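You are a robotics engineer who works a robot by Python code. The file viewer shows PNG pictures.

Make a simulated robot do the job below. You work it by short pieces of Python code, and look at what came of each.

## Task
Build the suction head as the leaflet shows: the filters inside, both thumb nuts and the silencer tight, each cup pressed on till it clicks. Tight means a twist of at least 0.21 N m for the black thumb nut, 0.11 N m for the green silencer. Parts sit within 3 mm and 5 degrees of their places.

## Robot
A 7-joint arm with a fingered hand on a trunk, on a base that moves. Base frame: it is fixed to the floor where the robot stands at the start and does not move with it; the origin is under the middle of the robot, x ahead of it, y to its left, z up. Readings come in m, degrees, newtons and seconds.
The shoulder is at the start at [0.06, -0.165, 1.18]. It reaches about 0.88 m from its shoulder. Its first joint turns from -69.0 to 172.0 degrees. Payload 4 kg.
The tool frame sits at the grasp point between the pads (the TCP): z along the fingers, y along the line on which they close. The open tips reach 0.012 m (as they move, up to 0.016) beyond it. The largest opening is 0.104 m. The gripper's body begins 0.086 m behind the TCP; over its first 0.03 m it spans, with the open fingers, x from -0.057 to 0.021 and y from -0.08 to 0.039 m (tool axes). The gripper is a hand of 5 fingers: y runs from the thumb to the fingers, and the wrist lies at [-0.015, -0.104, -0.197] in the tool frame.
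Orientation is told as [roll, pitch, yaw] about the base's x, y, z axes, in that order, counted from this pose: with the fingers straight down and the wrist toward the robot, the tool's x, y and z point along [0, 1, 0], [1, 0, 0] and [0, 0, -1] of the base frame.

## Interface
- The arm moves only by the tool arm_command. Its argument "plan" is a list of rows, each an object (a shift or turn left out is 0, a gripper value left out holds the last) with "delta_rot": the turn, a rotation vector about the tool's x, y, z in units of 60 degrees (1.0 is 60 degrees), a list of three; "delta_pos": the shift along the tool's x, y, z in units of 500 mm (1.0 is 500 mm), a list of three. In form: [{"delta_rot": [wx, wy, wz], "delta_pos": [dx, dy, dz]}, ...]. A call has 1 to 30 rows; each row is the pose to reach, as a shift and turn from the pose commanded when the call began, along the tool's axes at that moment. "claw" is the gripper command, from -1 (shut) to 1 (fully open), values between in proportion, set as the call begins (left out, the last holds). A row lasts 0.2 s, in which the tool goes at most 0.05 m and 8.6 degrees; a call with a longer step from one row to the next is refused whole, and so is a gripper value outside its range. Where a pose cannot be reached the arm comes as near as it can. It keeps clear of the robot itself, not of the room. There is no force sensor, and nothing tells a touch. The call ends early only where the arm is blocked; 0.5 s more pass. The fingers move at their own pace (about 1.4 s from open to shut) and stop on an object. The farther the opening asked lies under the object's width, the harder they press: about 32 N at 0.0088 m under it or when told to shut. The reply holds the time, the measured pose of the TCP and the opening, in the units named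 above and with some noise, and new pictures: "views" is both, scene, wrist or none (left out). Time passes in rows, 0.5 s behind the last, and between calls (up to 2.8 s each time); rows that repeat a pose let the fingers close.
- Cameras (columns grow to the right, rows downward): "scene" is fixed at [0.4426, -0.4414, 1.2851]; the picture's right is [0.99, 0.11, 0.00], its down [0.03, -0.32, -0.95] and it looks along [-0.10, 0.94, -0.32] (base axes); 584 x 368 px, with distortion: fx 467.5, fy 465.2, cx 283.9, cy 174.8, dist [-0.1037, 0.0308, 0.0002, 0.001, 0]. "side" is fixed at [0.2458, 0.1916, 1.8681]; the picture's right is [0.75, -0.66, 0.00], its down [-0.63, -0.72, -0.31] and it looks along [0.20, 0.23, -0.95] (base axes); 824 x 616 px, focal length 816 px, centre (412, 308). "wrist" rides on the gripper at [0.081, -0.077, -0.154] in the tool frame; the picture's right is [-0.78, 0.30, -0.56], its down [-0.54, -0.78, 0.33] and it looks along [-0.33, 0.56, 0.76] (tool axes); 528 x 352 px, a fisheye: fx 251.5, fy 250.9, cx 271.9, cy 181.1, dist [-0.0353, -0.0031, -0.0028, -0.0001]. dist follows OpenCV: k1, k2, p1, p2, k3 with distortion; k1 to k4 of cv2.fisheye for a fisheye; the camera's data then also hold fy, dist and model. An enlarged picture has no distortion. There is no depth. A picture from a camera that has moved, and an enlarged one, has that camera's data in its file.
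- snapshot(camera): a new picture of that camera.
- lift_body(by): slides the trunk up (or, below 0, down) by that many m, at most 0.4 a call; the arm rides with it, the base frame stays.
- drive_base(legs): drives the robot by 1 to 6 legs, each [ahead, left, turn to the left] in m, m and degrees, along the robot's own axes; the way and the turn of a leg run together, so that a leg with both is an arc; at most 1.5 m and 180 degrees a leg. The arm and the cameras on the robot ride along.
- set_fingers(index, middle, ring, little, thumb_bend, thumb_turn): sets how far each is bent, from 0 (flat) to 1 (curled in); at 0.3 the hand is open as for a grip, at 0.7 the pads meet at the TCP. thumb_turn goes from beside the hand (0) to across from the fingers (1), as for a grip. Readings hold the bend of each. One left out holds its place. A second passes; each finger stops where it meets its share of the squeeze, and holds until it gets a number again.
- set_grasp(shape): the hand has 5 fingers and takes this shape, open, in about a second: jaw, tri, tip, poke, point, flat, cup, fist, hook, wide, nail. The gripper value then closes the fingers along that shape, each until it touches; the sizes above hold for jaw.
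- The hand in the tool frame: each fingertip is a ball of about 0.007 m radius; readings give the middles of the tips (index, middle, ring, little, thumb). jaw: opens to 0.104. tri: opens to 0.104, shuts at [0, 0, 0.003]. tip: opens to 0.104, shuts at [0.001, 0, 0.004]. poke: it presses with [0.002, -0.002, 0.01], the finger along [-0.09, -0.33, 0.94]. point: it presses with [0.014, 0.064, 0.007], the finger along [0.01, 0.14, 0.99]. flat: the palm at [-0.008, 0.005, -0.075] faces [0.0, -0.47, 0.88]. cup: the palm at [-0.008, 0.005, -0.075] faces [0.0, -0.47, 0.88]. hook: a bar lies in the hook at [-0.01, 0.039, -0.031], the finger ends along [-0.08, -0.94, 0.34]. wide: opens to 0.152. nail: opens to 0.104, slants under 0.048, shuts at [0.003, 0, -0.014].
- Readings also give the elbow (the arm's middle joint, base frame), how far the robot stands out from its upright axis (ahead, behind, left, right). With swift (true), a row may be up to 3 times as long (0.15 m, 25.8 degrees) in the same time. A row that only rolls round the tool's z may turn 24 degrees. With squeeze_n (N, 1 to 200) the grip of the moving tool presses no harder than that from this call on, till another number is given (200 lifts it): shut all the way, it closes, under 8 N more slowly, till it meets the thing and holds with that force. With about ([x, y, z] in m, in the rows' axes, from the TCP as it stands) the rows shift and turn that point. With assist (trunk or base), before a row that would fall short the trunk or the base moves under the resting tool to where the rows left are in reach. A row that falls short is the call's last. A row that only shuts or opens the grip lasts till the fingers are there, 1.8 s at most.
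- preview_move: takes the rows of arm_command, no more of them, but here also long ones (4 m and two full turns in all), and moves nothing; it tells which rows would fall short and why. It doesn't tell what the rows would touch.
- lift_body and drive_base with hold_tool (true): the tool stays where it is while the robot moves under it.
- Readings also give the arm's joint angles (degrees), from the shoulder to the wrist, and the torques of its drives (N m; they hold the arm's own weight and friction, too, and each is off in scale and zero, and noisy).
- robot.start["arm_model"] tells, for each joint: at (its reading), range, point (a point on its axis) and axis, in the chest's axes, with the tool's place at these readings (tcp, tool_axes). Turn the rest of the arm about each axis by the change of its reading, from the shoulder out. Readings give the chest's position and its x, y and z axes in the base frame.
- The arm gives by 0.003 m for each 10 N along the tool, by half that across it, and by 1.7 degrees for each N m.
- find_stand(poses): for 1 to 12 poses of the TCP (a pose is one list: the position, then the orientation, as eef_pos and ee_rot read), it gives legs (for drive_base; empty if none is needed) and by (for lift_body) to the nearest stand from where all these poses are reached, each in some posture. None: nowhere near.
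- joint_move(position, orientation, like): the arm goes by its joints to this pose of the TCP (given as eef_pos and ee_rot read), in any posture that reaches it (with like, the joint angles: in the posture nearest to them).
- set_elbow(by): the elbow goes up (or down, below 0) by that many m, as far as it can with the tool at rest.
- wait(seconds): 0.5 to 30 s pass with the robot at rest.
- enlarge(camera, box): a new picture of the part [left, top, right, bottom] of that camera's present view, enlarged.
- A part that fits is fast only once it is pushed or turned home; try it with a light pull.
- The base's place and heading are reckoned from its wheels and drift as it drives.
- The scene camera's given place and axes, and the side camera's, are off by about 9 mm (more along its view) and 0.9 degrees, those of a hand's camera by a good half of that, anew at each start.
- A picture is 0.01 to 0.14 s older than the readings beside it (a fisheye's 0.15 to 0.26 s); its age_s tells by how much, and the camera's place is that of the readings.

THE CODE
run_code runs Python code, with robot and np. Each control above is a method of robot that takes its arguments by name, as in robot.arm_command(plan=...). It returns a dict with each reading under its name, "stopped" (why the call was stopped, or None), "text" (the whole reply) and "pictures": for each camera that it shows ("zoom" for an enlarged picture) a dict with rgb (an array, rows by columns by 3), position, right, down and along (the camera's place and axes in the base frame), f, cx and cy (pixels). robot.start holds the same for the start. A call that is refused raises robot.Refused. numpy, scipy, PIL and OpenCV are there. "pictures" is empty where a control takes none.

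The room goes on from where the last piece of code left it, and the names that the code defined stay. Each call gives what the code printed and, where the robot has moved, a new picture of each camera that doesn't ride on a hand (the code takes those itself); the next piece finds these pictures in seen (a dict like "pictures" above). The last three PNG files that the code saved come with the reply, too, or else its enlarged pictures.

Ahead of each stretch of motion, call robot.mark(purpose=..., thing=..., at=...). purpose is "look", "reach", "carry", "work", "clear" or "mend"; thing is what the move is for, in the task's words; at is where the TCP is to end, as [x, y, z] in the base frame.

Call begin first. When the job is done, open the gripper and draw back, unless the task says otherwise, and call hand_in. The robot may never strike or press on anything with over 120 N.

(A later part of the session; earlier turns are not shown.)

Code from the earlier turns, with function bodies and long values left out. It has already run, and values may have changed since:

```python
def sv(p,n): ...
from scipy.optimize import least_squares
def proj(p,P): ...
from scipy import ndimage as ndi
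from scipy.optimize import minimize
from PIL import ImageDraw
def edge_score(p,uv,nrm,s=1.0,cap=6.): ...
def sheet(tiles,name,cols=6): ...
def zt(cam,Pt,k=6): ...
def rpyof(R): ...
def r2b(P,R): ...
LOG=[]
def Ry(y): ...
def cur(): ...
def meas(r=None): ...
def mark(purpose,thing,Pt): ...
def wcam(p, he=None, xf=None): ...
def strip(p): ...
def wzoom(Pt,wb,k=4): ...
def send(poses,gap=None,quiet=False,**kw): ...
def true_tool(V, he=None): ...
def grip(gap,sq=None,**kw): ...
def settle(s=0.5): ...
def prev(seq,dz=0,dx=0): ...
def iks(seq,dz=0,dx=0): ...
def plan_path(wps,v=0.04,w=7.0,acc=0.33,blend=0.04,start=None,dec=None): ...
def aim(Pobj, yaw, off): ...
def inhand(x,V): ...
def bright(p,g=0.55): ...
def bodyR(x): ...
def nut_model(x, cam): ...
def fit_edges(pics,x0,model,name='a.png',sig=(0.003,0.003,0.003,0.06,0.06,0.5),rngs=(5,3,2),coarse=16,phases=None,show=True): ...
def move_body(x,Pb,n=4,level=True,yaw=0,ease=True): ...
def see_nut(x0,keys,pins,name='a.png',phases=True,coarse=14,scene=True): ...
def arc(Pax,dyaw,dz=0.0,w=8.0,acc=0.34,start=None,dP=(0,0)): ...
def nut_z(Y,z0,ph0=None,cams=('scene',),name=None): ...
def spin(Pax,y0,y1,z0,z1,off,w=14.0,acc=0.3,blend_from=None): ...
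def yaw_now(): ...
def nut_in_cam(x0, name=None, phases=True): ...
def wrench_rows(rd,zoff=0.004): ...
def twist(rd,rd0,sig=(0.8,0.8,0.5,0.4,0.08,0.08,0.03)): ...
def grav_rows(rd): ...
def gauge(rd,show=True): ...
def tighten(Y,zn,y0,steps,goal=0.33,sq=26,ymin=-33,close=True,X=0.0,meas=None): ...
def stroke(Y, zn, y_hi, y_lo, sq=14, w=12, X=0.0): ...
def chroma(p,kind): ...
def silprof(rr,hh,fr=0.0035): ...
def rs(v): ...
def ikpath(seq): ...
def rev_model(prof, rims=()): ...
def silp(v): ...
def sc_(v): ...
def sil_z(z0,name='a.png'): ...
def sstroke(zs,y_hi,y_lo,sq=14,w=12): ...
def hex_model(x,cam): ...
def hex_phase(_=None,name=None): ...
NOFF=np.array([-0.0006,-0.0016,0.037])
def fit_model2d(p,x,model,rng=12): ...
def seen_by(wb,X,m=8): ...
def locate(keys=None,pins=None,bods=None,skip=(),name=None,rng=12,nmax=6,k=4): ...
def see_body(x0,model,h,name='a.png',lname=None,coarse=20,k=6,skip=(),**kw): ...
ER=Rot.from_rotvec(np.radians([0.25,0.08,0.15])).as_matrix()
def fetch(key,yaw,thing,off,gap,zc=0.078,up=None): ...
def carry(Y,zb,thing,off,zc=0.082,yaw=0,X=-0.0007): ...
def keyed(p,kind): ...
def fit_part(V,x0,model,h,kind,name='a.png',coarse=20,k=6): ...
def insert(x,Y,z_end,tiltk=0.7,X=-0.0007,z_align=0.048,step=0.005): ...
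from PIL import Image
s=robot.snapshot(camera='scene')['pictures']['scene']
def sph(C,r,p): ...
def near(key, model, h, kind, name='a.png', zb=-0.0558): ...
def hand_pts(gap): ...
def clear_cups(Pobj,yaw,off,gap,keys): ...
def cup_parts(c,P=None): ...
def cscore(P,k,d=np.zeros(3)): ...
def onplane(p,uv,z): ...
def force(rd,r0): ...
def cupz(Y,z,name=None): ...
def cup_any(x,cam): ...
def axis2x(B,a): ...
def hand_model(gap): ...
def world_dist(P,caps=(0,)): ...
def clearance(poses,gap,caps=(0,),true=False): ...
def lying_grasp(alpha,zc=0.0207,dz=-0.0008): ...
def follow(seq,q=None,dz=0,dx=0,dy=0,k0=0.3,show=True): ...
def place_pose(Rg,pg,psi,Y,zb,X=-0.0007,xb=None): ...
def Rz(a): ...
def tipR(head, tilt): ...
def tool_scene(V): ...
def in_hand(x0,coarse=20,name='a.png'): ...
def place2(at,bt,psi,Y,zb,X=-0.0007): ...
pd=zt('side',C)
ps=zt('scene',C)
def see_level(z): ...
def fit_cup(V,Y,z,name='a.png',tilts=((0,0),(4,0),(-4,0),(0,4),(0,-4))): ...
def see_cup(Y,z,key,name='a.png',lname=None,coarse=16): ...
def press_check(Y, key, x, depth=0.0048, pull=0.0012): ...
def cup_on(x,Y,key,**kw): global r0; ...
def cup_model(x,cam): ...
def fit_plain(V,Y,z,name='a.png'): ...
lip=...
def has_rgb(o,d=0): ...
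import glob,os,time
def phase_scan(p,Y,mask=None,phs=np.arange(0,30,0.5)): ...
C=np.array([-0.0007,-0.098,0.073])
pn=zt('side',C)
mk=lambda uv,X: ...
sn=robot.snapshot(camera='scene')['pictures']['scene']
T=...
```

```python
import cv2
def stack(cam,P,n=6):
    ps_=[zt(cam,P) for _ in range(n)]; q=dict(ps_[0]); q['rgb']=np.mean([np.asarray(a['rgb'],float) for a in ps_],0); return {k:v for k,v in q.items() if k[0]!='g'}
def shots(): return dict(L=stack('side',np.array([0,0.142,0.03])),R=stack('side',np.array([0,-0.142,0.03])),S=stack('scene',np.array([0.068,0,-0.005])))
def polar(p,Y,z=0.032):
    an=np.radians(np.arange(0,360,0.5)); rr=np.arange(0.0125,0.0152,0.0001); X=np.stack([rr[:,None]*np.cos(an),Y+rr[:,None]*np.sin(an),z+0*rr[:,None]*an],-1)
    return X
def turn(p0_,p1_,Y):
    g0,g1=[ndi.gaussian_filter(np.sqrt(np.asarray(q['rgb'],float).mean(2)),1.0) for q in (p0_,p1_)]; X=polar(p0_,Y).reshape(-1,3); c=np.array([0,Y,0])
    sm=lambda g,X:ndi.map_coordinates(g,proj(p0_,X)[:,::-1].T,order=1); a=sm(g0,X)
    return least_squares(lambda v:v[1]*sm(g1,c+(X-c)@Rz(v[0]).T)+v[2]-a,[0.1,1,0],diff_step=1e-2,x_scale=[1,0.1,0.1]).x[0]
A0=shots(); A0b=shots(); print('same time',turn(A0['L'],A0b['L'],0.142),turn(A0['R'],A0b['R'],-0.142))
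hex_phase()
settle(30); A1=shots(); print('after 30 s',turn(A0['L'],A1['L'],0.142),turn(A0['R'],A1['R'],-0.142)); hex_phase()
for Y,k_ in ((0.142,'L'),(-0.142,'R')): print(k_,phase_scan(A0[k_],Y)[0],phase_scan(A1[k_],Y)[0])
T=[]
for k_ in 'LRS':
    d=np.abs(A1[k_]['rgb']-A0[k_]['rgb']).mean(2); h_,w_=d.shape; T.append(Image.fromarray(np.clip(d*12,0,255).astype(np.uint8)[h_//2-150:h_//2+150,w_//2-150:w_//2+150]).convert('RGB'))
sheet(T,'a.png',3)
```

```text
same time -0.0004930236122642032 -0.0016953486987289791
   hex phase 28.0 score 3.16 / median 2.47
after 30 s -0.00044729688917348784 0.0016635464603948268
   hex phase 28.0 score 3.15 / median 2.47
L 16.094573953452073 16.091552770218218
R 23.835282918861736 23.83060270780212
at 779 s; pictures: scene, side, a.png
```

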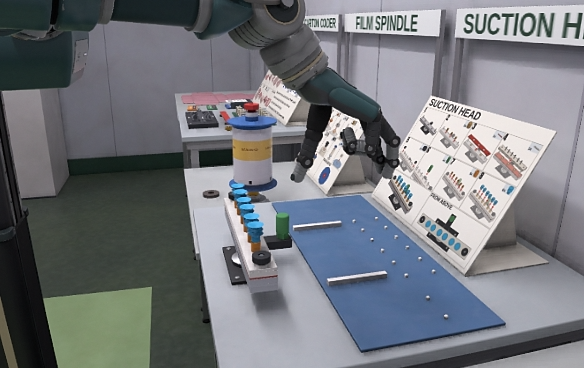

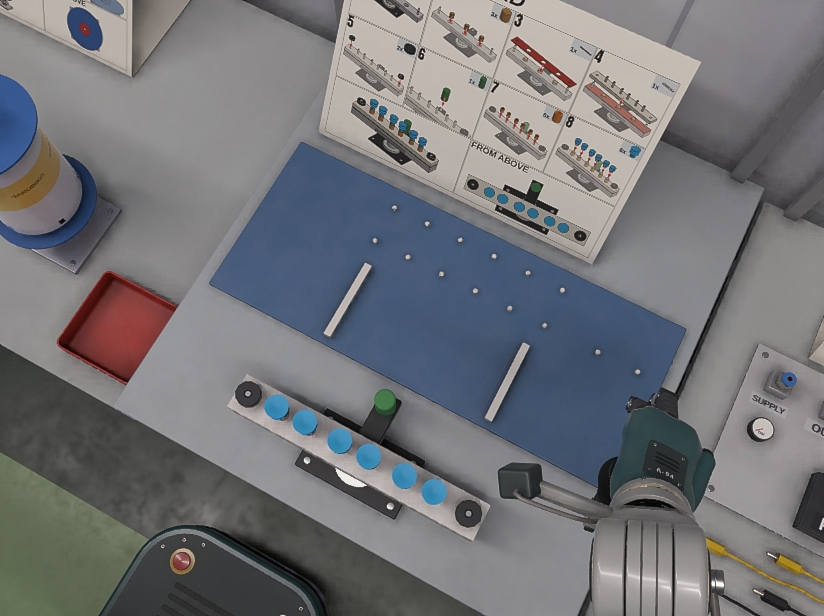

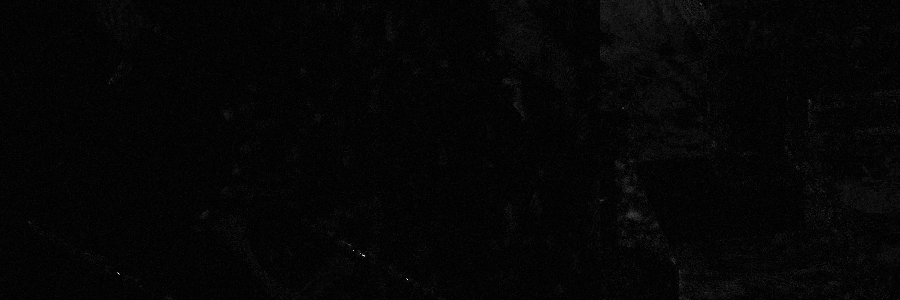

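```python
print(NOFF)
E=np.array([0.0010,0.0010,-0.0013]); NOFF=np.array([-0.0002,-0.0014,0.0128])
for Y in (-0.142,0.142):
    for yw in (90,75,60,45,30,15,0,-15,-30,-45,-60,-75,-90,-105,-120):
        pz=aim([0,Y,0.017],yw,NOFF); cl=lambda g:{k:v[0] for k,v in clearance([pz],g,caps=range(6)).items() if k[0]=='n' and k[1]!='u'}
        print(Y,yw,'open',cl(37),'shut',cl(18),iks([pz]))
```

```text
[-0.0006 -0.0016  0.037 ]
-0.142 90 open {'n5': 7.8, 'n6': -8.5} shut {'n6': -8.5} [(99, 45, np.float64(0.0))]
-0.142 75 open {'n5': 4.4, 'n6': -8.5} shut {'n5': 13.6, 'n6': -8.5} [(103, 40, np.float64(0.0))]
-0.142 60 open {'n5': 9.9, 'n6': -8.1} shut {'n6': -8.5} [(108, 35, np.float64(0.0))]
-0.142 45 open {'n6': 2.6} shut {'n6': -1.5} [(113, 30, np.float64(0.0))]
-0.142 30 open {'n6': 13.5} shut {'n6': 8.3} [(118, 25, np.float64(0.0))]
-0.142 15 open {} shut {} [(123, 21, np.float64(0.0))]
-0.142 0 open {} shut {} [(126, 17, np.float64(0.0))]
-0.142 -15 open {} shut {} [(129, 15, np.float64(0.0))]
-0.142 -30 open {} shut {'n6': 14.1} [(129, 14, np.float64(0.0))]
-0.142 -45 open {'n6': 7.2} shut {'n6': 6.0} [(129, 15, np.float64(0.0))]
-0.142 -60 open {'n6': -2.8} shut {'n6': -1.6} [(126, 17, np.float64(0.0))]
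-0.142 -75 open {'n6': -10.0} shut {'n6': -6.4} [(123, 13, np.float64(0.0))]
-0.142 -90 open {'n5': 13.7, 'n6': -10.0} shut {'n6': -8.3} [(119, 9, np.float64(0.0))]
-0.142 -105 open {'n6': -10.0} shut {'n6': -5.6} [(114, 7, np.float64(0.0))]
-0.142 -120 open {'n6': -0.2} shut {'n6': 0.5} [(108, 0, np.float64(17.5))]
0.142 90 open {'n1': -10.0, 'n2': 13.7} shut {'n1': -8.4} [(113, 30, np.float64(0.0))]
0.142 75 open {'n1': -10.0} shut {'n1': -6.0} [(118, 25, np.float64(0.0))]
0.142 60 open {'n1': -1.4} shut {'n1': -0.4} [(122, 21, np.float64(0.0))]
0.142 45 open {'n1': 7.4} shut {'n1': 7.4} [(126, 18, np.float64(0.0))]
0.142 30 open {'n1': 0.8} shut {'n1': 0.8} [(128, 16, np.float64(0.0))]
0.142 15 open {'n1': -2.6} shut {'n1': -2.6} [(129, 15, np.float64(0.0))]
0.142 0 open {'n1': -3.7} shut {'n1': -3.7} [(128, 16, np.float64(0.0))]
0.142 -15 open {'n1': -5.5, 'n2': 13.5} shut {'n1': -5.5, 'n2': 13.5} [(125, 14, np.float64(0.0))]
0.142 -30 open {'n1': -8.0, 'n2': 9.9} shut {'n1': -8.0, 'n2': 9.9} [(122, 10, np.float64(0.0))]
0.142 -45 open {'n1': -8.0, 'n2': 14.3} shut {'n1': -8.0, 'n2': 14.3} [(117, 8, np.float64(0.0))]
0.142 -60 open {'n1': -6.8, 'n2': 13.7} shut {'n1': -8.1} [(112, 6, np.float64(0.0))]
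0.142 -75 open {'n1': -8.5, 'n2': 6.0} shut {'n1': -8.5, 'n2': 14.8} [(107, 0, np.float64(12.6))]
0.142 -90 open {'n1': -8.5, 'n2': 7.4} shut {'n1': -8.5} [(102, 0, np.float64(69.4))]
0.142 -105 open {'n1': -8.5, 'n2': 4.4} shut {'n1': -8.5, 'n2': 13.6} [(97, 0, np.float64(131.6))]
0.142 -120 open {'n1': -8.1, 'n2': 9.3} shut {'n1': -8.5} [(94, 0, np.float64(159.8))]
at 779 s; pictures: none, as the robot has not moved
```

```python
pg,Rg=aim([0,-0.142,0.017],22,NOFF); wps=[(pg+[0,0,0.075],Rg),(pg,Rg)]
path=plan_path(wps,0.04,7,0.3,[0.035],dec=0.08); t=prev(path+spin([0,-0.142],22,-45,0.017,0.017,NOFF,w=15)); print(t,clearance(path,38,caps=range(6))); assert 'every row' in t
mark('mend','thumb nut',pg); r=send(path,gap=0.038); r=settle(); gauge(r)
nut_in_cam(None,'a.png'); print('scene phase',phase_scan(zt('scene',np.array([0,-0.142,0.03])),-0.142))
sv(zt('scene',np.array([0,-0.142,0.04]),5),'c.png')
```

```text
every row is in reach {'bar': (1.2, 10, [9, 26, 4]), 'nutR': (1.0, 9, [0, -27, 3]), 'n6': (12.4, 7, [9, 26, 4])}
t781.8 cmd [   0.2 -142.3   31.1] [-0.3  0.  21.8] meas-cmd [ 1.1  1.4 -0.5] [ 0.1  -0.   -0.07] gap 0.0376 q [45.4, 89.2, -83.9, 121.2, 42.0, -24.5, 36.3] chest z 1.3307
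    cam-derived - cmd [-0.4  0.9 -2.6] [ 0.3   0.18 -0.09]
t782.3 yaw 21.8 twist 0.01 F [ 0.1 -0.1 -0. ] gap 0.0376
   nut in tool [-0.3 -1.4 10.9] phase-yaw 1.9 abs phase 23.7
scene phase (np.float64(23.937560447021397), np.float64(4.971576435901448), np.float64(4.537764999241295))
at 782 s; pictures: scene, side, a.png, c.png
```

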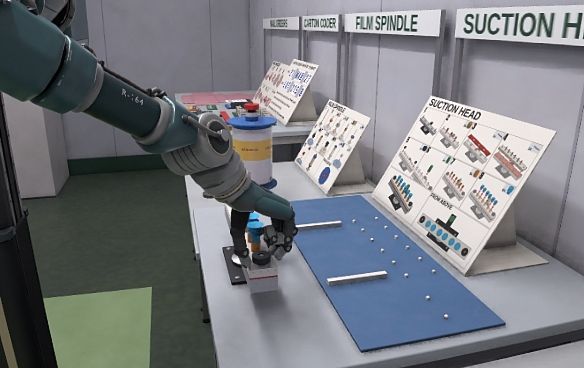

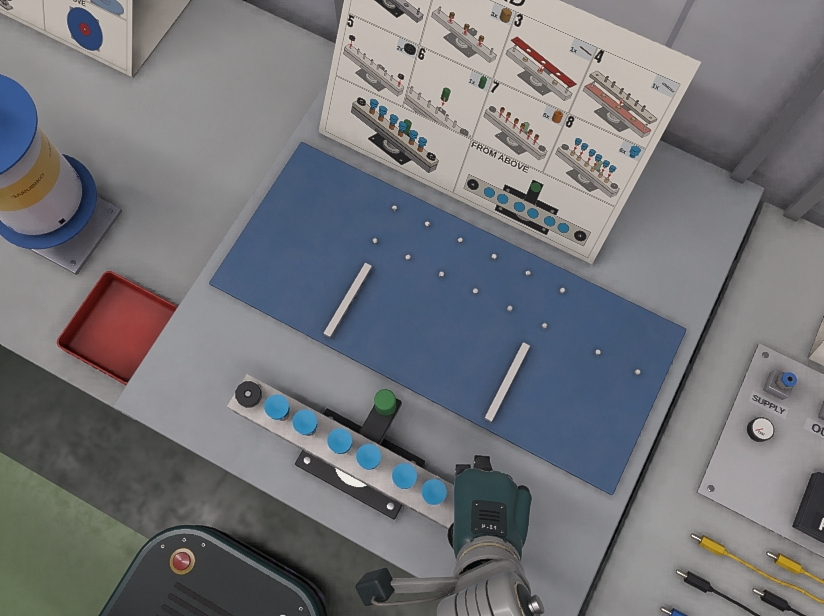

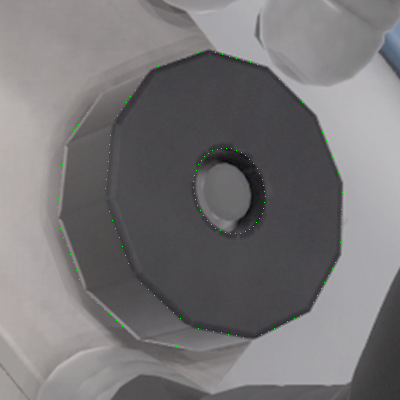

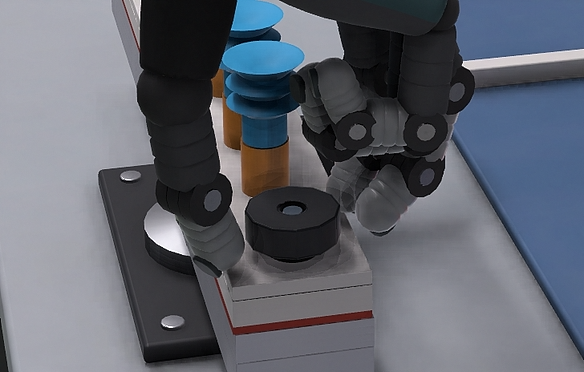

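```python
E=np.array([0.0004,0.0010,-0.0027]); c,R=aim([0,-0.142,0.017],22,NOFF); mark('mend','thumb nut',c)
r=send([(c,R)],quiet=True); r=grip(0.0,26); gauge(r); nut_in_cam(None,'c.png')
y=22
for step in (8,8,8,8):
    r=send(spin([0,-0.142],y,y-step,0.017,0.017,NOFF,w=4),quiet=True); y-=step; m=gauge(r); nut_in_cam(None,'b.png')
    print('     tips',[np.round(np.array(r['fingertips'][i])*1000,1).tolist() for i in (0,1,4)])
    if m<-0.33: break
sv(zt('scene',np.array([0,-0.142,0.04]),5),'c.png')
```

```text
t784.3 gap 0.0188 bend [0.65, 0.63, 0.98, 0.99, 0.6, 1.0] tips [[9.5, 12.9, 4.1], [-8.2, 16.0, 3.5], [-0.6, -19.4, 3.2]]
t784.3 yaw 21.8 twist 0.01 F [ 0.  -0.4 -0. ] gap 0.0188
   nut in tool [-1.4 -1.3 13.6] phase-yaw 1.2 abs phase 23.2
t785.8 yaw 14.2 twist -0.06 F [ 2.5 -1.7  0.2] gap 0.0157
   nut in tool [-2.1 -1.1 14.5] phase-yaw 9.2 abs phase 23.6
     tips [[9.5, 12.9, 4.1], [-7.4, 16.3, 3.6], [-2.4, -20.2, 3.4]]
t787.3 yaw 6.6 twist -0.19 F [ 3.3 -2.7  0.3] gap 0.0151
   nut in tool [-3.1 -1.3 14.6] phase-yaw 15.5 abs phase 22.4
     tips [[9.2, 11.9, 4.1], [-7.7, 16.4, 4.1], [-4.7, -20.1, 2.6]]
t788.6 yaw -1.0 twist -0.31 F [ 3.4 -1.7  0.4] gap 0.0152
   nut in tool [-2.9 -0.9 14.8] phase-yaw 18.9 abs phase 18.0
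     tips [[9.3, 13.0, 3.8], [-9.9, 15.9, 4.5], [-3.1, -19.6, 3.2]]
t789.8 yaw -9.1 twist -0.35 F [ 1.4 -2.3  0.2] gap 0.0148
   nut in tool [-2.8  0.  14.6] phase-yaw 21.8 abs phase 12.9
     tips [[9.3, 13.0, 3.8], [-10.5, 16.1, 3.6], [-3.1, -19.6, 3.2]]
at 790 s; pictures: scene, side, b.png, c.png
```

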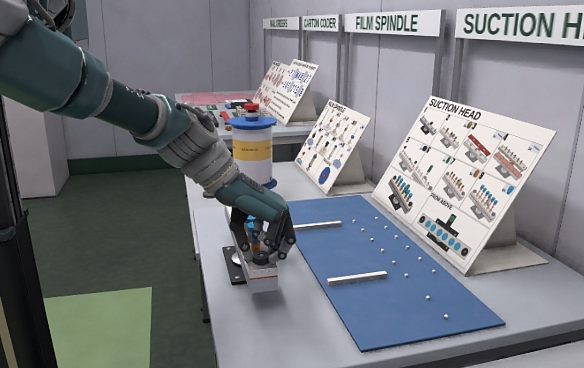

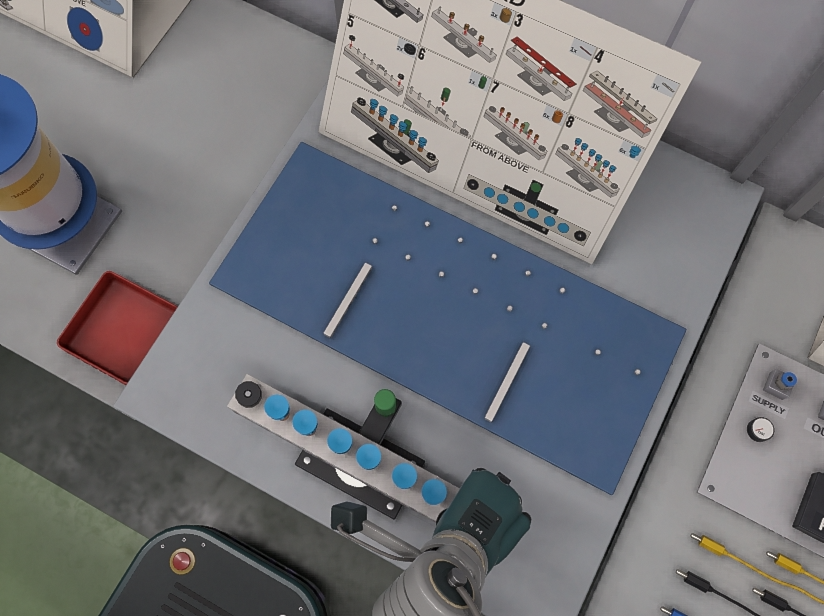

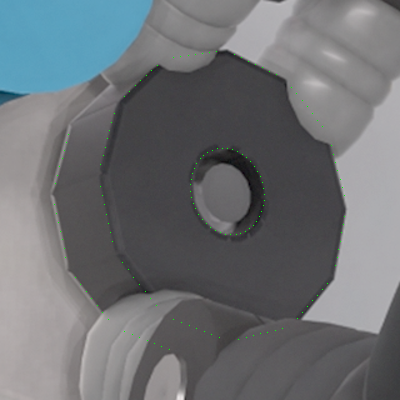

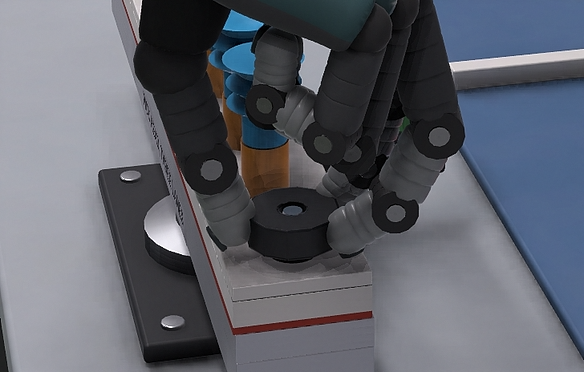

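```python
for step in (7,6):
    r=send(spin([0,-0.142],y,y-step,0.017,0.017,NOFF,w=4),quiet=True); y-=step; m=gauge(r); nut_in_cam(None,'b.png')
    print('     tips',[np.round(np.array(r['fingertips'][i])*1000,1).tolist() for i in (0,1,4)])
    if m<-0.39: break
mark('clear','thumb nut',cur()[0]); r=grip(0.039); gauge(r); nut_in_cam(None,'b.png'); print('scene phase',phase_scan(zt('scene',np.array([0,-0.142,0.03])),-0.142))
sv(zt('scene',np.array([0,-0.142,0.04]),5),'c.png')
def hex_in(p):
    sc=[]; phs=np.arange(20,36,0.25)
    for ph in phs:
        x=np.r_[0.0681,0.0001,-0.0118,0,0,np.radians(ph)]; M=hex_model(x,p['position']); R=bodyR(x); X=x[:3]+M[0]@R.T; uv=proj(p,X); t=proj(p,X+M[1]@R.T*1e-4)-uv; t/=np.linalg.norm(t,axis=1,keepdims=True)
        sc.append(edge_score(p,uv,np.stack([t[:,1],-t[:,0]],1),1.0))
    return phs[np.argmax(sc)],max(sc),min(sc)
print('silencer 653 s',hex_in(ps),'779 s',hex_in(A1['S']))
T=[Image.fromarray(np.asarray(q['rgb']).astype(np.uint8)[222:248,268:298]).resize((450,390),Image.BICUBIC) for q in (s,sn)]; sheet(T,'a.png',2)
```

```text
t790.8 yaw -16.0 twist -0.37 F [ 2.  -2.4  0.3] gap 0.0149
   nut in tool [-3.1  0.2 14.7] phase-yaw 24.7 abs phase 8.7
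     tips [[9.6, 11.6, 4.1], [-10.5, 16.1, 3.6], [-3.1, -19.6, 3.2]]
t792.0 yaw -23.1 twist -0.13 F [-8.8  0.9 -1.2] gap 0.0095
   nut in tool [-0.1  0.7 13. ] phase-yaw 8.6 abs phase 15.2
     tips [[6.7, 7.2, 3.0], [-11.0, 7.8, 1.9], [16.5, 8.3, -6.8]]
t794.2 gap 0.0398 bend [0.54, 0.55, 0.95, 0.96, 0.55, 1.0] tips [[8.5, 27.1, 4.2], [-9.1, 26.6, 4.8], [0.3, -28.0, 2.4]]
t794.2 yaw -23.3 twist 0.00 F [ 0.1 -0.   0. ] gap 0.0398
   nut in tool [-0.4 -1.3 13.5] phase-yaw 29.8 abs phase 6.6
scene phase (np.float64(5.878407359803637), np.float64(5.01254533995664), np.float64(4.662093826609236))
silencer 653 s (np.float64(27.5), np.float64(3.2758339443847753), np.float64(2.1138405548758947)) 779 s (np.float64(27.75), np.float64(3.1846275690396886), np.float64(2.108688706918071))
at 794 s; pictures: scene, side, b.png, c.png, a.png
```

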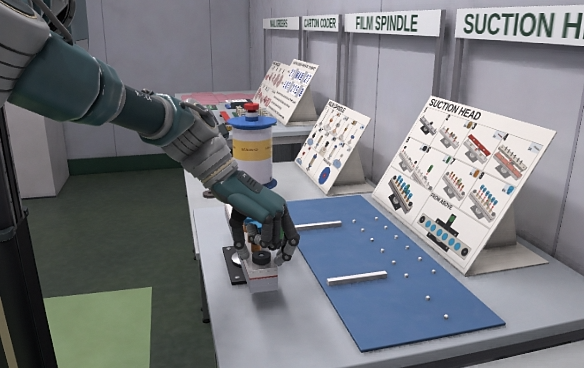

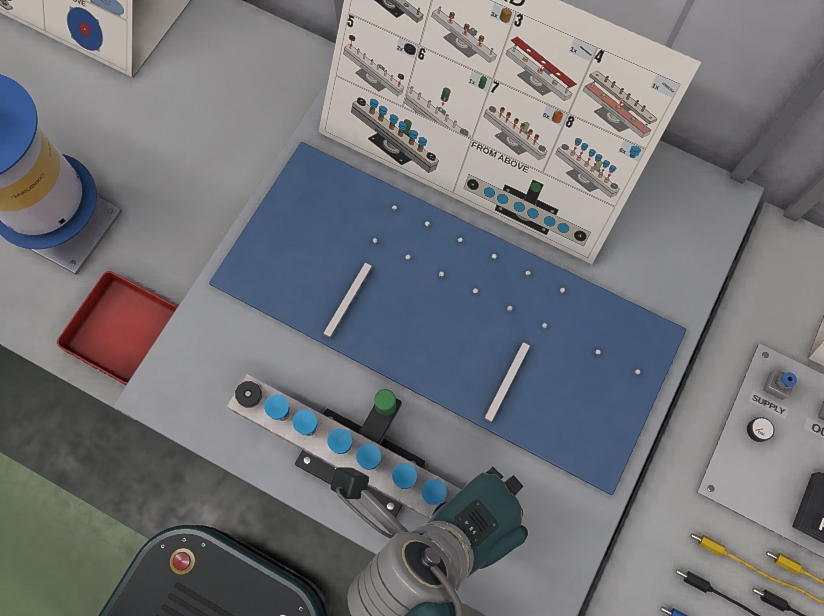

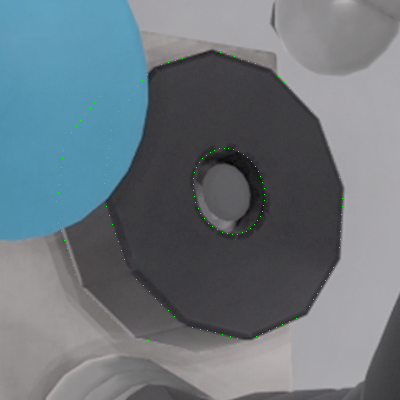

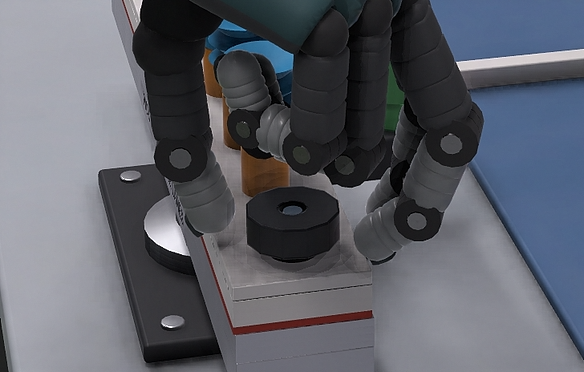

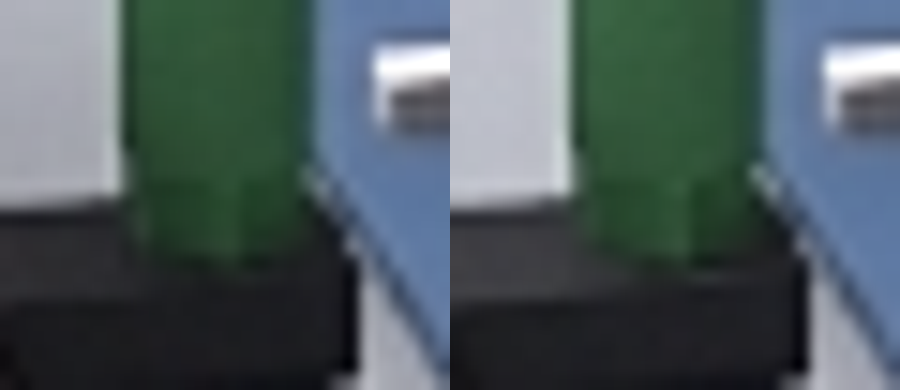

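```python
def aimT(P,yaw,off,rho):
    R=tipR(yaw+90,-rho); return np.array(P,float)-R@np.array(off,float)-E,ER.T@R
NP=[0,0.142,0.0275]; E=np.array([0.0010,0.0012,-0.0018])
for rho in (0,5,8):
    print('rho',rho)
    for yw in (66,60,54,45,35,28,22,15,8):
        a=aimT(NP,yw,[-0.0004,-0.0014,0.0036],rho); b=aimT(NP,yw,[-0.002,-0.001,0.0036],rho)
        print('  ',yw,'open',clearance([a],37,caps=range(6)).get('n1'),'shut',clearance([b],16,caps=range(6)).get('n1'))
C=np.array([-0.0007,-0.0979,0.05]); x=fit_edges([zt('scene',C)],np.r_[-0.0006,-0.0982,0.0351,0,0,0],cup_model,name='a.png',coarse=0,sig=(0.003,0.00005,0.003,0.002,0.002,0.001),rngs=(4,3,2,1.5))
```

```text
rho 0
   66 open (-5.2, 0, [0, -40, -31]) shut (-0.9, 0, [0, -32, -39])
   60 open (-1.2, 0, [0, -40, -31]) shut (1.8, 0, [0, -32, -39])
   54 open (2.8, 0, [0, -40, -31]) shut (4.8, 0, [0, -32, -39])
   45 open (7.5, 0, [-26, -5, -33]) shut (7.4, 0, [-26, -5, -33])
   35 open (3.4, 0, [-26, -5, -33]) shut (3.7, 0, [-26, -5, -33])
   28 open (0.7, 0, [-43, -5, -40]) shut (0.4, 0, [-43, -5, -40])
   22 open (-0.8, 0, [-26, -5, -33]) shut (-0.7, 0, [-43, -5, -40])
   15 open (-2.3, 0, [-26, -5, -33]) shut (-1.4, 0, [-43, 2, -39])
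   8 open (-2.8, 0, [-26, -5, -33]) shut (-1.7, 0, [-43, 8, -38])
rho 5
   66 open (-2.2, 0, [0, -40, -31]) shut (1.9, 0, [0, -32, -39])
   60 open (1.8, 0, [0, -40, -31]) shut (5.0, 0, [0, -32, -39])
   54 open (5.8, 0, [0, -40, -31]) shut (8.1, 0, [0, -32, -39])
   45 open (8.3, 0, [-26, -5, -33]) shut (8.4, 0, [-26, -5, -33])
   35 open (5.0, 0, [-26, -5, -33]) shut (5.5, 0, [-26, -5, -33])
   28 open (3.2, 0, [-26, -5, -33]) shut (3.4, 0, [-43, -5, -40])
   22 open (1.9, 0, [-26, -5, -33]) shut (2.7, 0, [-43, -5, -40])
   15 open (0.9, 0, [-26, -5, -33]) shut (2.1, 0, [-43, 2, -39])
   8 open (0.6, 0, [-26, -5, -33]) shut (1.8, 0, [-43, 8, -38])
rho 8
   66 open (-0.5, 0, [0, -40, -31]) shut (3.7, 0, [0, -32, -39])
   60 open (3.6, 0, [0, -40, -31]) shut (6.9, 0, [0, -32, -39])
   54 open (7.4, 0, [0, -37, -23]) shut (10.0, 0, [0, -29, -31])
   45 open (9.1, 0, [-26, -5, -33]) shut (9.3, 0, [-26, -5, -33])
   35 open (6.3, 0, [-26, -5, -33]) shut (6.9, 0, [-26, -5, -33])
   28 open (4.8, 0, [-26, -5, -33]) shut (5.3, 0, [-43, -5, -40])
   22 open (3.8, 0, [-26, -5, -33]) shut (4.6, 0, [-43, -5, -40])
   15 open (3.1, 0, [-26, -5, -33]) shut (4.2, 0, [-43, 2, -39])
   8 open (2.9, 0, [-26, -5, -33]) shut (3.7, 0, [-43, 2, -39])
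bottom [ -0.73 -98.2   34.99] tilt [ 0.   -0.03] phase 30.0
at 794 s; pictures: a.png
```

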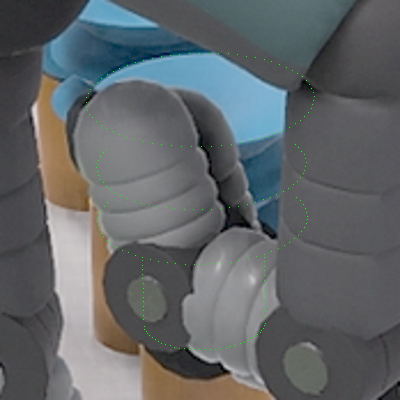

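```python
NP=[0,0.142,0.0272]; TO=[-0.0004,-0.0014,0.0036]; rho=7
pg,Rg=aimT(NP,55,TO,rho); c,R=cur()
wps=[(np.r_[c[:2],0.10],R),(np.r_[pg[:2],0.10],Rg),(pg,Rg)]
path=plan_path(wps,0.04,7.5,0.3,[0.022,0.022],dec=0.08); t=prev((path+[aimT(NP,y_,TO,rho) for y_ in (40,20)])[:30]); print(len(path),t,clearance(path[1:],38,caps=range(6))); assert 'every row' in t
mark('mend','thumb nut',pg); r=send(path,gap=0.037); r=settle(); gauge(r)
def nutL_cam(name='b.png'):
    wb=wcam(strip(robot.snapshot(camera='wrist')['pictures']['wrist'])); pt,Rt=true_tool(dict(pose=wb))
    x=fit_edges([wzoom(np.array([0,0.142,0.025]),wb,6)],np.r_[0,0.142,0.017,0,0,0],nut_model,name=name,sig=(0.003,0.003,0.003,0.01,0.01,0.5),phases=np.radians(np.arange(0,30,5)),coarse=26,show=False)
    print('   nut middle in tool',np.round(Rt.T@(x[:3]+[0,0,0.0102]-pt)*1000,1),'abs phase %.1f'%(np.degrees(x[5])%30),'tool z %.1f'%(pt[2]*1000)); return x
nutL_cam('a.png'); sv(bright(zt('scene',np.array([0,0.125,0.05]),6)),'c.png')
```

```text
19 every row is in reach {'bar': (3.1, 17, [0, -27, 3]), 'nutL': (1.0, 16, [0, -27, 3]), 'n1': (6.3, 17, [0, -37, -23])}
t798.3 cmd [ -0.9 142.4  32.5] [-7.2  0.2 54.8] meas-cmd [ 2.8 -0.2  1.4] [ 0.19  0.04 -0.07] gap 0.0384 q [54.8, 48.5, -90.4, 127.4, 29.1, -54.4, 33.5] chest z 1.33
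    cam-derived - cmd [ 0.7  0.7 -0.4] [0.02 0.28 0.07]
t798.8 yaw 54.8 twist 0.01 F [ 0.5 -0.2  0. ] gap 0.0384
   nut middle in tool [ 0.6 -1.7  5.6] abs phase 17.1 tool z 32.2
at 799 s; pictures: scene, side, a.png, c.png
```

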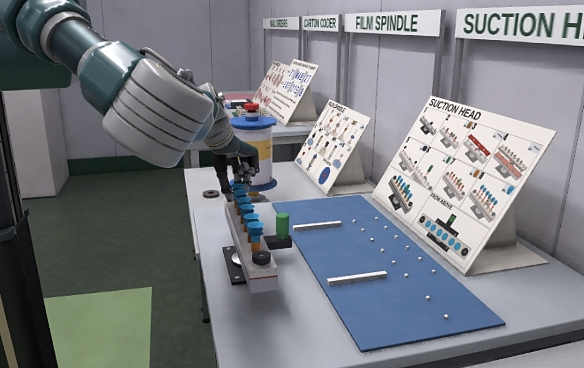

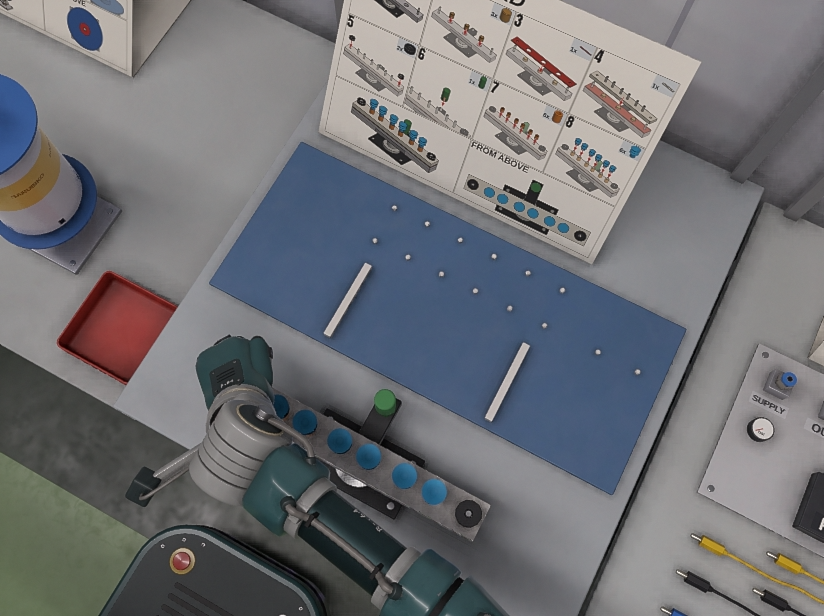

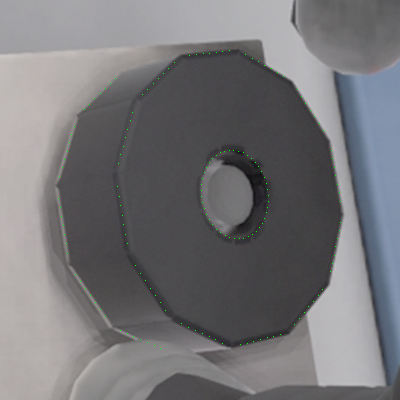

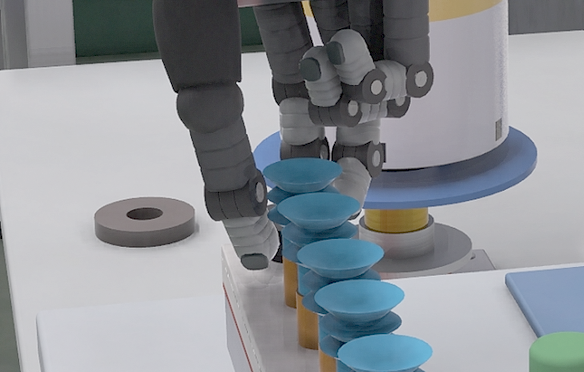

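```python
E=np.array([0.0012,0.0006,-0.0002])
r=send([aimT(NP,55,TO,rho)],quiet=True); r=grip(0.0,26); gauge(r); nutL_cam()
y=55
for step in (14,8,7,5):
    r=send([aimT(NP,y-step*f,TO,rho) for f in ((0.15,0.4,0.7,0.9,1) if step>10 else (0.3,0.75,1))],quiet=True); y-=step; m=gauge(r); nutL_cam()
    print('     tips',[np.round(np.array(r['fingertips'][i])*1000,1).tolist() for i in (0,1,4)])
    if m<-0.335 or r['fingertips'][4][0]>0.005: break
sv(bright(zt('scene',np.array([0,0.125,0.05]),6)),'c.png')
```

```text
t800.7 gap 0.0218 bend [0.65, 0.64, 0.96, 0.98, 0.58, 1.0] tips [[9.2, 14.1, 3.8], [-8.9, 14.8, 3.0], [1.2, -20.1, 2.4]]
t800.7 yaw 54.8 twist -0.02 F [ 1.6 -0.   0.1] gap 0.0218
   nut middle in tool [-0.2 -3.6  4.4] abs phase 14.9 tool z 31.3
t802.1 yaw 41.3 twist -0.11 F [ 1.3 -0.3  0.1] gap 0.0154
   nut middle in tool [-2.8 -1.7  5.6] abs phase 15.9 tool z 30.5
     tips [[9.7, 11.2, 2.8], [-7.3, 14.9, 4.0], [-4.3, -21.2, 3.2]]
t803.1 yaw 33.3 twist -0.17 F [ 2.8 -1.3  0.2] gap 0.0154
   nut middle in tool [-2.5 -1.3  4.7] abs phase 15.0 tool z 29.6
     tips [[9.7, 11.2, 2.8], [-12.3, 14.1, 3.9], [-4.6, -19.7, 1.6]]
t804.0 yaw 26.8 twist -0.28 F [ 4.4 -0.8  0.5] gap 0.0151
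   nut middle in tool [-2.8 -0.6  5.3] abs phase 12.4 tool z 29.7
     tips [[9.7, 11.2, 2.8], [-12.3, 14.1, 3.9], [-4.6, -19.7, 1.6]]
t804.8 yaw 22.1 twist -0.31 F [ 3.5 -2.4  0.3] gap 0.0152
   nut middle in tool [-4.1 -0.8  5.5] abs phase 7.7 tool z 30.3
     tips [[6.9, 11.7, 4.0], [-12.2, 14.9, 4.1], [-3.2, -21.3, 3.3]]
at 805 s; pictures: scene, side, b.png, c.png
```

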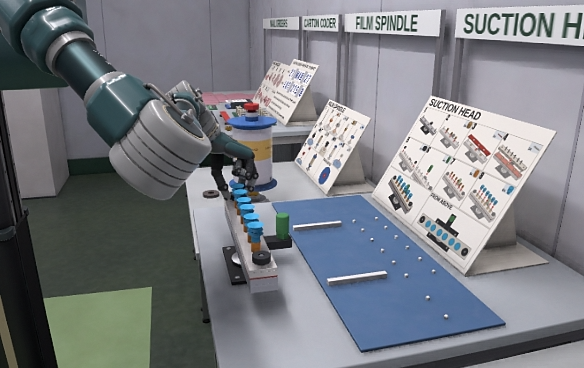

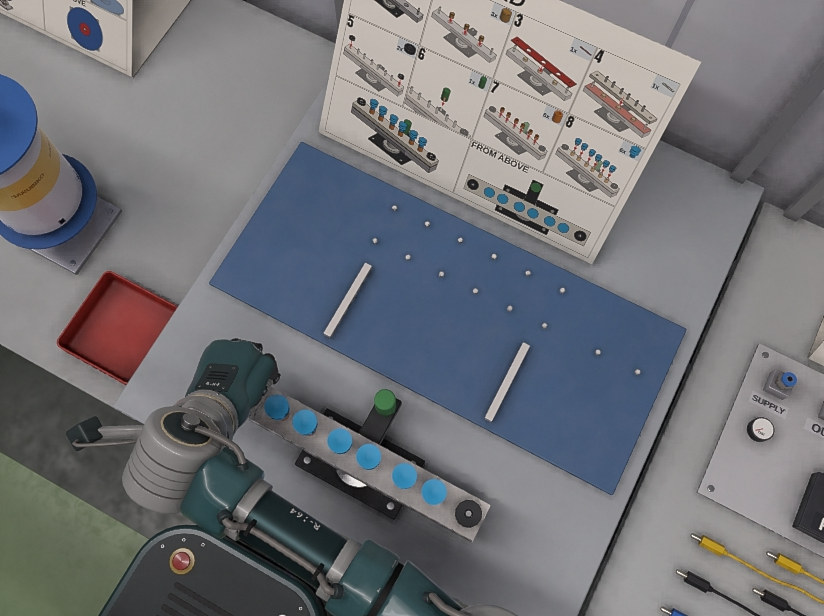

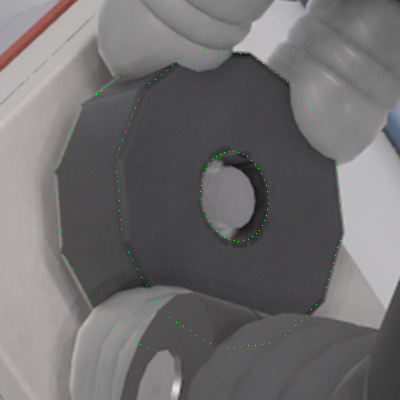

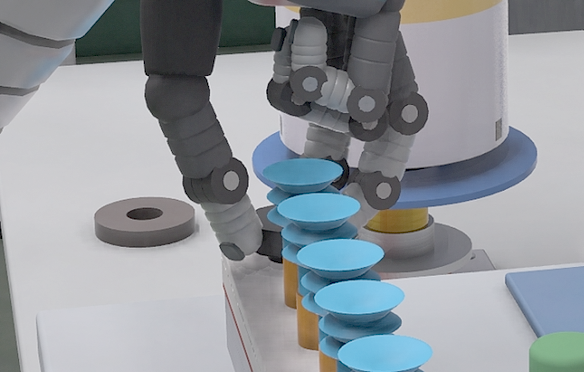

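```python
step=6
r=send([aimT(NP,y-step*f,TO,rho) for f in (0.3,0.75,1)],quiet=True); y-=step; m=gauge(r); nutL_cam()
print('     tips',[np.round(np.array(r['fingertips'][i])*1000,1).tolist() for i in (0,1,4)])
mark('clear','thumb nut',cur()[0]); r=grip(0.038); gauge(r); nutL_cam('a.png')
sv(bright(zt('scene',np.array([0,0.125,0.05]),6)),'c.png')
```

```text
t805.7 yaw 16.2 twist -0.37 F [ 2.4 -4.1  0.2] gap 0.0152
   nut middle in tool [-4.7 -1.   5.1] abs phase 4.1 tool z 29.7
     tips [[7.0, 11.0, 4.0], [-12.2, 14.9, 4.1], [-3.2, -21.3, 3.3]]
t807.4 gap 0.0386 bend [0.55, 0.55, 0.96, 0.97, 0.55, 1.0] tips [[9.6, 24.9, 3.9], [-8.6, 26.4, 4.1], [0.3, -27.1, 3.0]]
t807.4 yaw 15.0 twist 0.03 F [ 0.2 -0.3  0. ] gap 0.0386
   nut middle in tool [-1.1 -1.1  4.3] abs phase 5.3 tool z 30.3
at 807 s; pictures: scene, side, b.png, a.png, c.png
```

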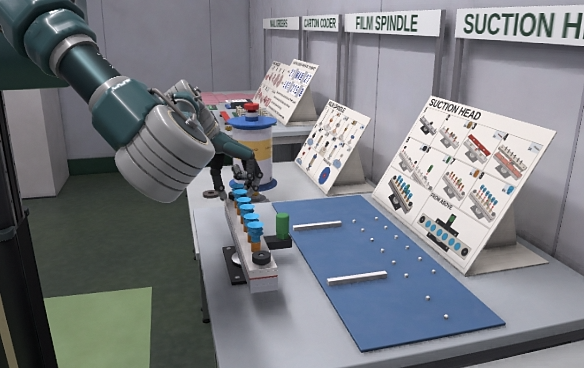

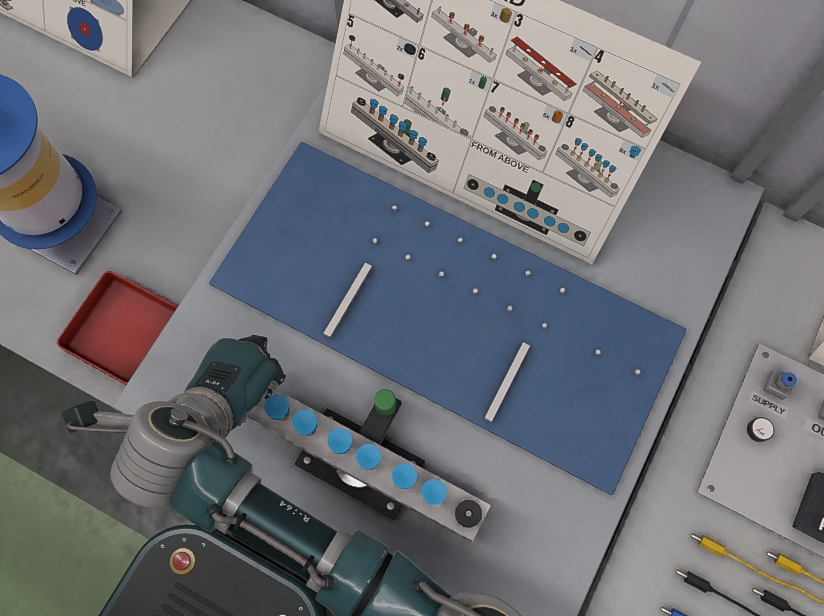

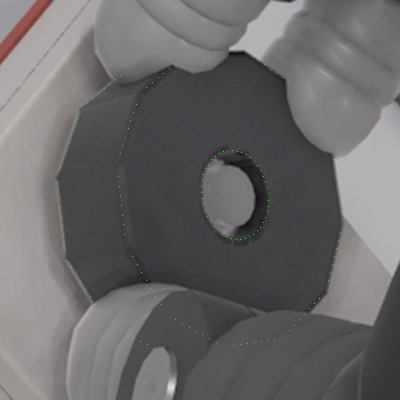

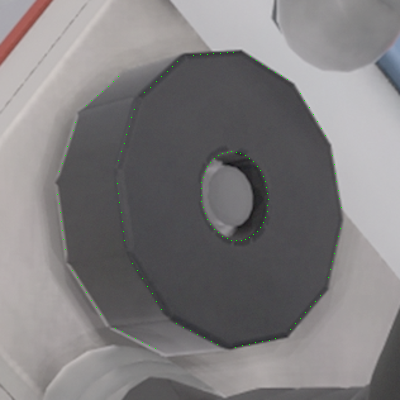

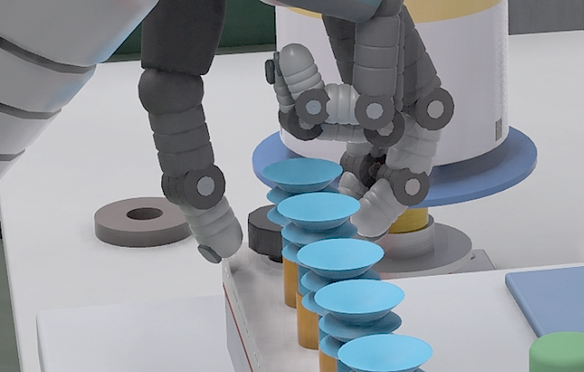

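```python
c,R=cur(); pe=np.array([0.17,0.12,0.17]); wps=[(c+[0,0.003,0.072],R),(pe,Ry(0))]
path=plan_path(wps,0.04,7,0.3,[0.02],dec=0.15); t=prev(path); print(t,clearance(path,45,caps=range(6))); assert 'every row' in t
mark('clear','suction head',pe); r=send(path[:3],quiet=True) if False else None
r=send(path,gap=0.07); settle(1.0)
sv(zt('scene',np.array([0.01,0.0,0.02]),3),'a.png'); sv(zt('side',np.array([0.01,0.0,0.02]),3),'b.png')
T=[]
for Y,Ym in ((0.0981,0.09781),(0.0621,0.06184),(0.0181,0.01779),(-0.0179,-0.01816),(-0.0619,-0.06218),(-0.0979,-0.09822)):
    C=np.array([-0.0007,Y,0.05])
    x=fit_edges([zt('scene',C)],np.r_[-0.0006,Ym,0.0355,0,0,0],lip,name='c.png',coarse=0,sig=(0.003,0.00002,0.003,0.001,0.001,0.001),rngs=(5,4,3,2,1.5)); T.append(Image.open('c.png').resize((300,300)))
sheet(T,'c.png',3)
print('right nut',phase_scan(zt('scene',np.array([0,-0.142,0.03])),-0.142),phase_scan(zt('side',np.array([0,-0.142,0.03])),-0.142))
print('left nut',phase_scan(zt('side',np.array([0,0.142,0.03])),0.142)); print('silencer',hex_in(zt('scene',np.array([0.068,0,-0.005]))))
```

```text
every row is in reach {'bar': (12.6, 0, [9, 30, 4]), 'nutL': (6.2, 0, [0, -30, 3]), 'n1': (9.2, 0, [-26, -5, -33])}
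t810.6 cmd [170. 120. 170.] [0. 0. 0.] meas-cmd [2.2 2.1 0.8] [-0.06 -0.04  0.08] gap 0.0693 q [61.0, 32.4, -63.4, 109.7, 35.6, -91.0, 62.7] chest z 1.3312
    cam-derived - cmd [ 0.9  2.2 -1.4] [0.05 0.09 0.21]
bottom [-0.7  97.81 35.06] tilt [ 0.02 -0.01] phase 30.0
bottom [-0.65 61.84 35.04] tilt [ 0.   -0.01] phase 30.0
bottom [-0.65 17.79 35.07] tilt [0.01 0.02] phase 0.0
bottom [ -0.68 -18.16  35.04] tilt [ 0.02 -0.01] phase 0.0
bottom [ -0.68 -62.18  35.04] tilt [ 0.05 -0.  ] phase 30.0
bottom [ -0.55 -98.22  34.99] tilt [-0.    0.01] phase 0.0
right nut (np.float64(8.753143559060515), np.float64(5.1827078803331235), np.float64(4.78428260677782)) (np.float64(26.828371332904926), np.float64(1.873139042126918), np.float64(1.6939946866434095))
left nut (np.float64(5.080748130073788), np.float64(5.834464223227644), np.float64(4.62492421962571))
silencer (np.float64(28.0), np.float64(3.425898777402635), np.float64(2.194452832586515))
at 812 s; pictures: scene, side, a.png, b.png, c.png
```

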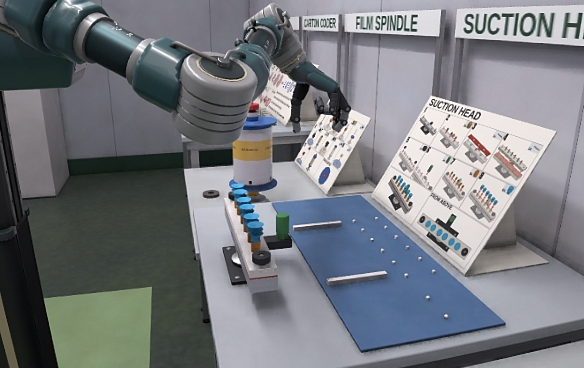

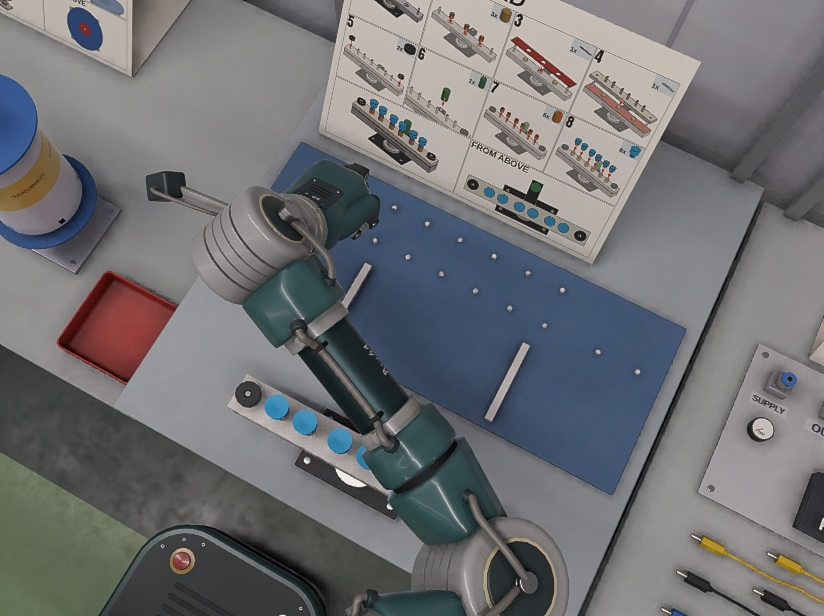

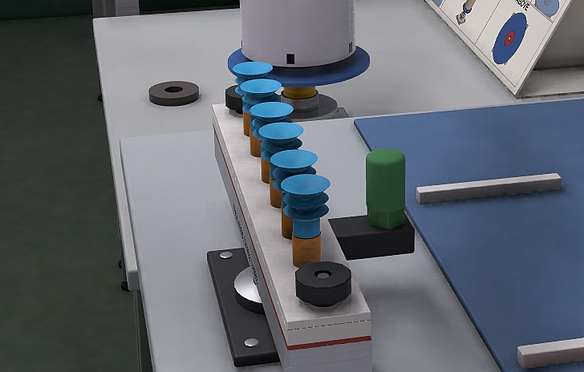

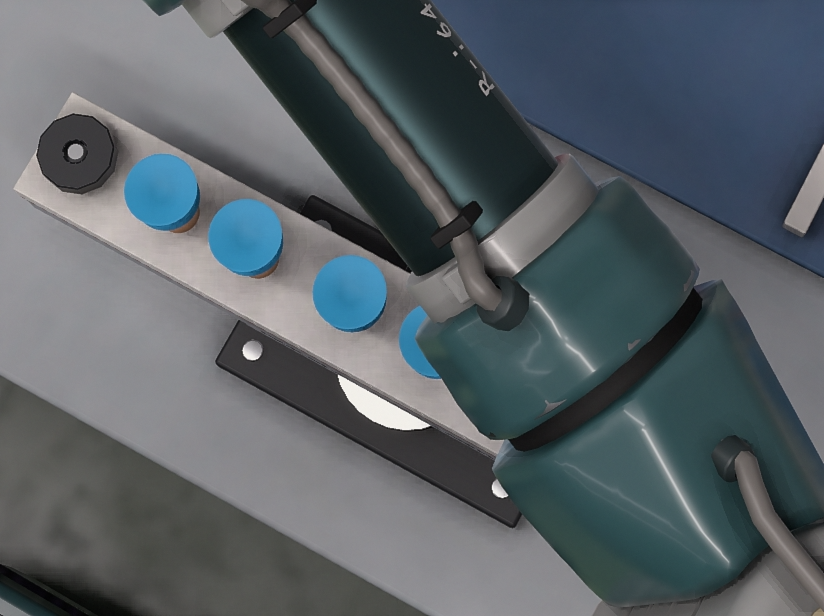

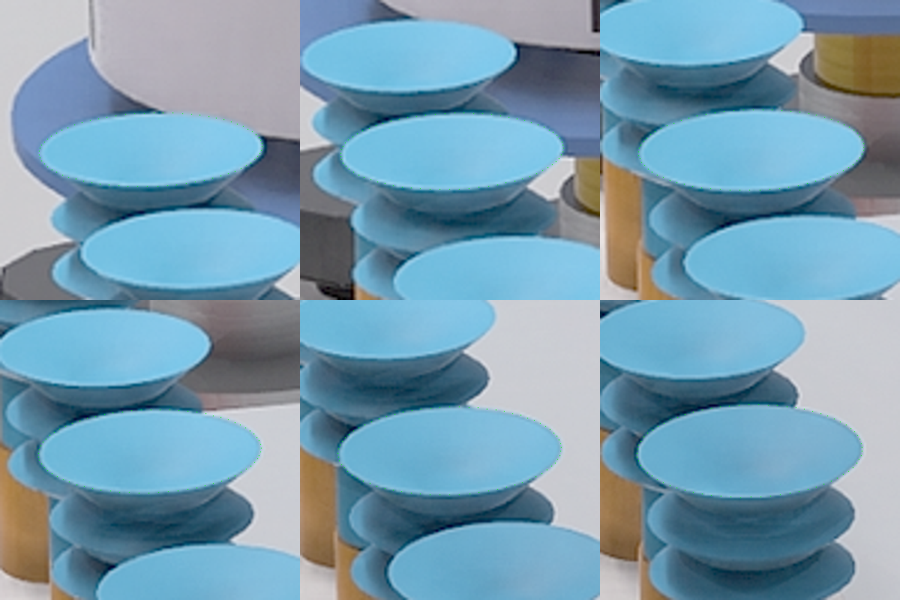

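Request:
hand_in()

```text
Handed in.
```

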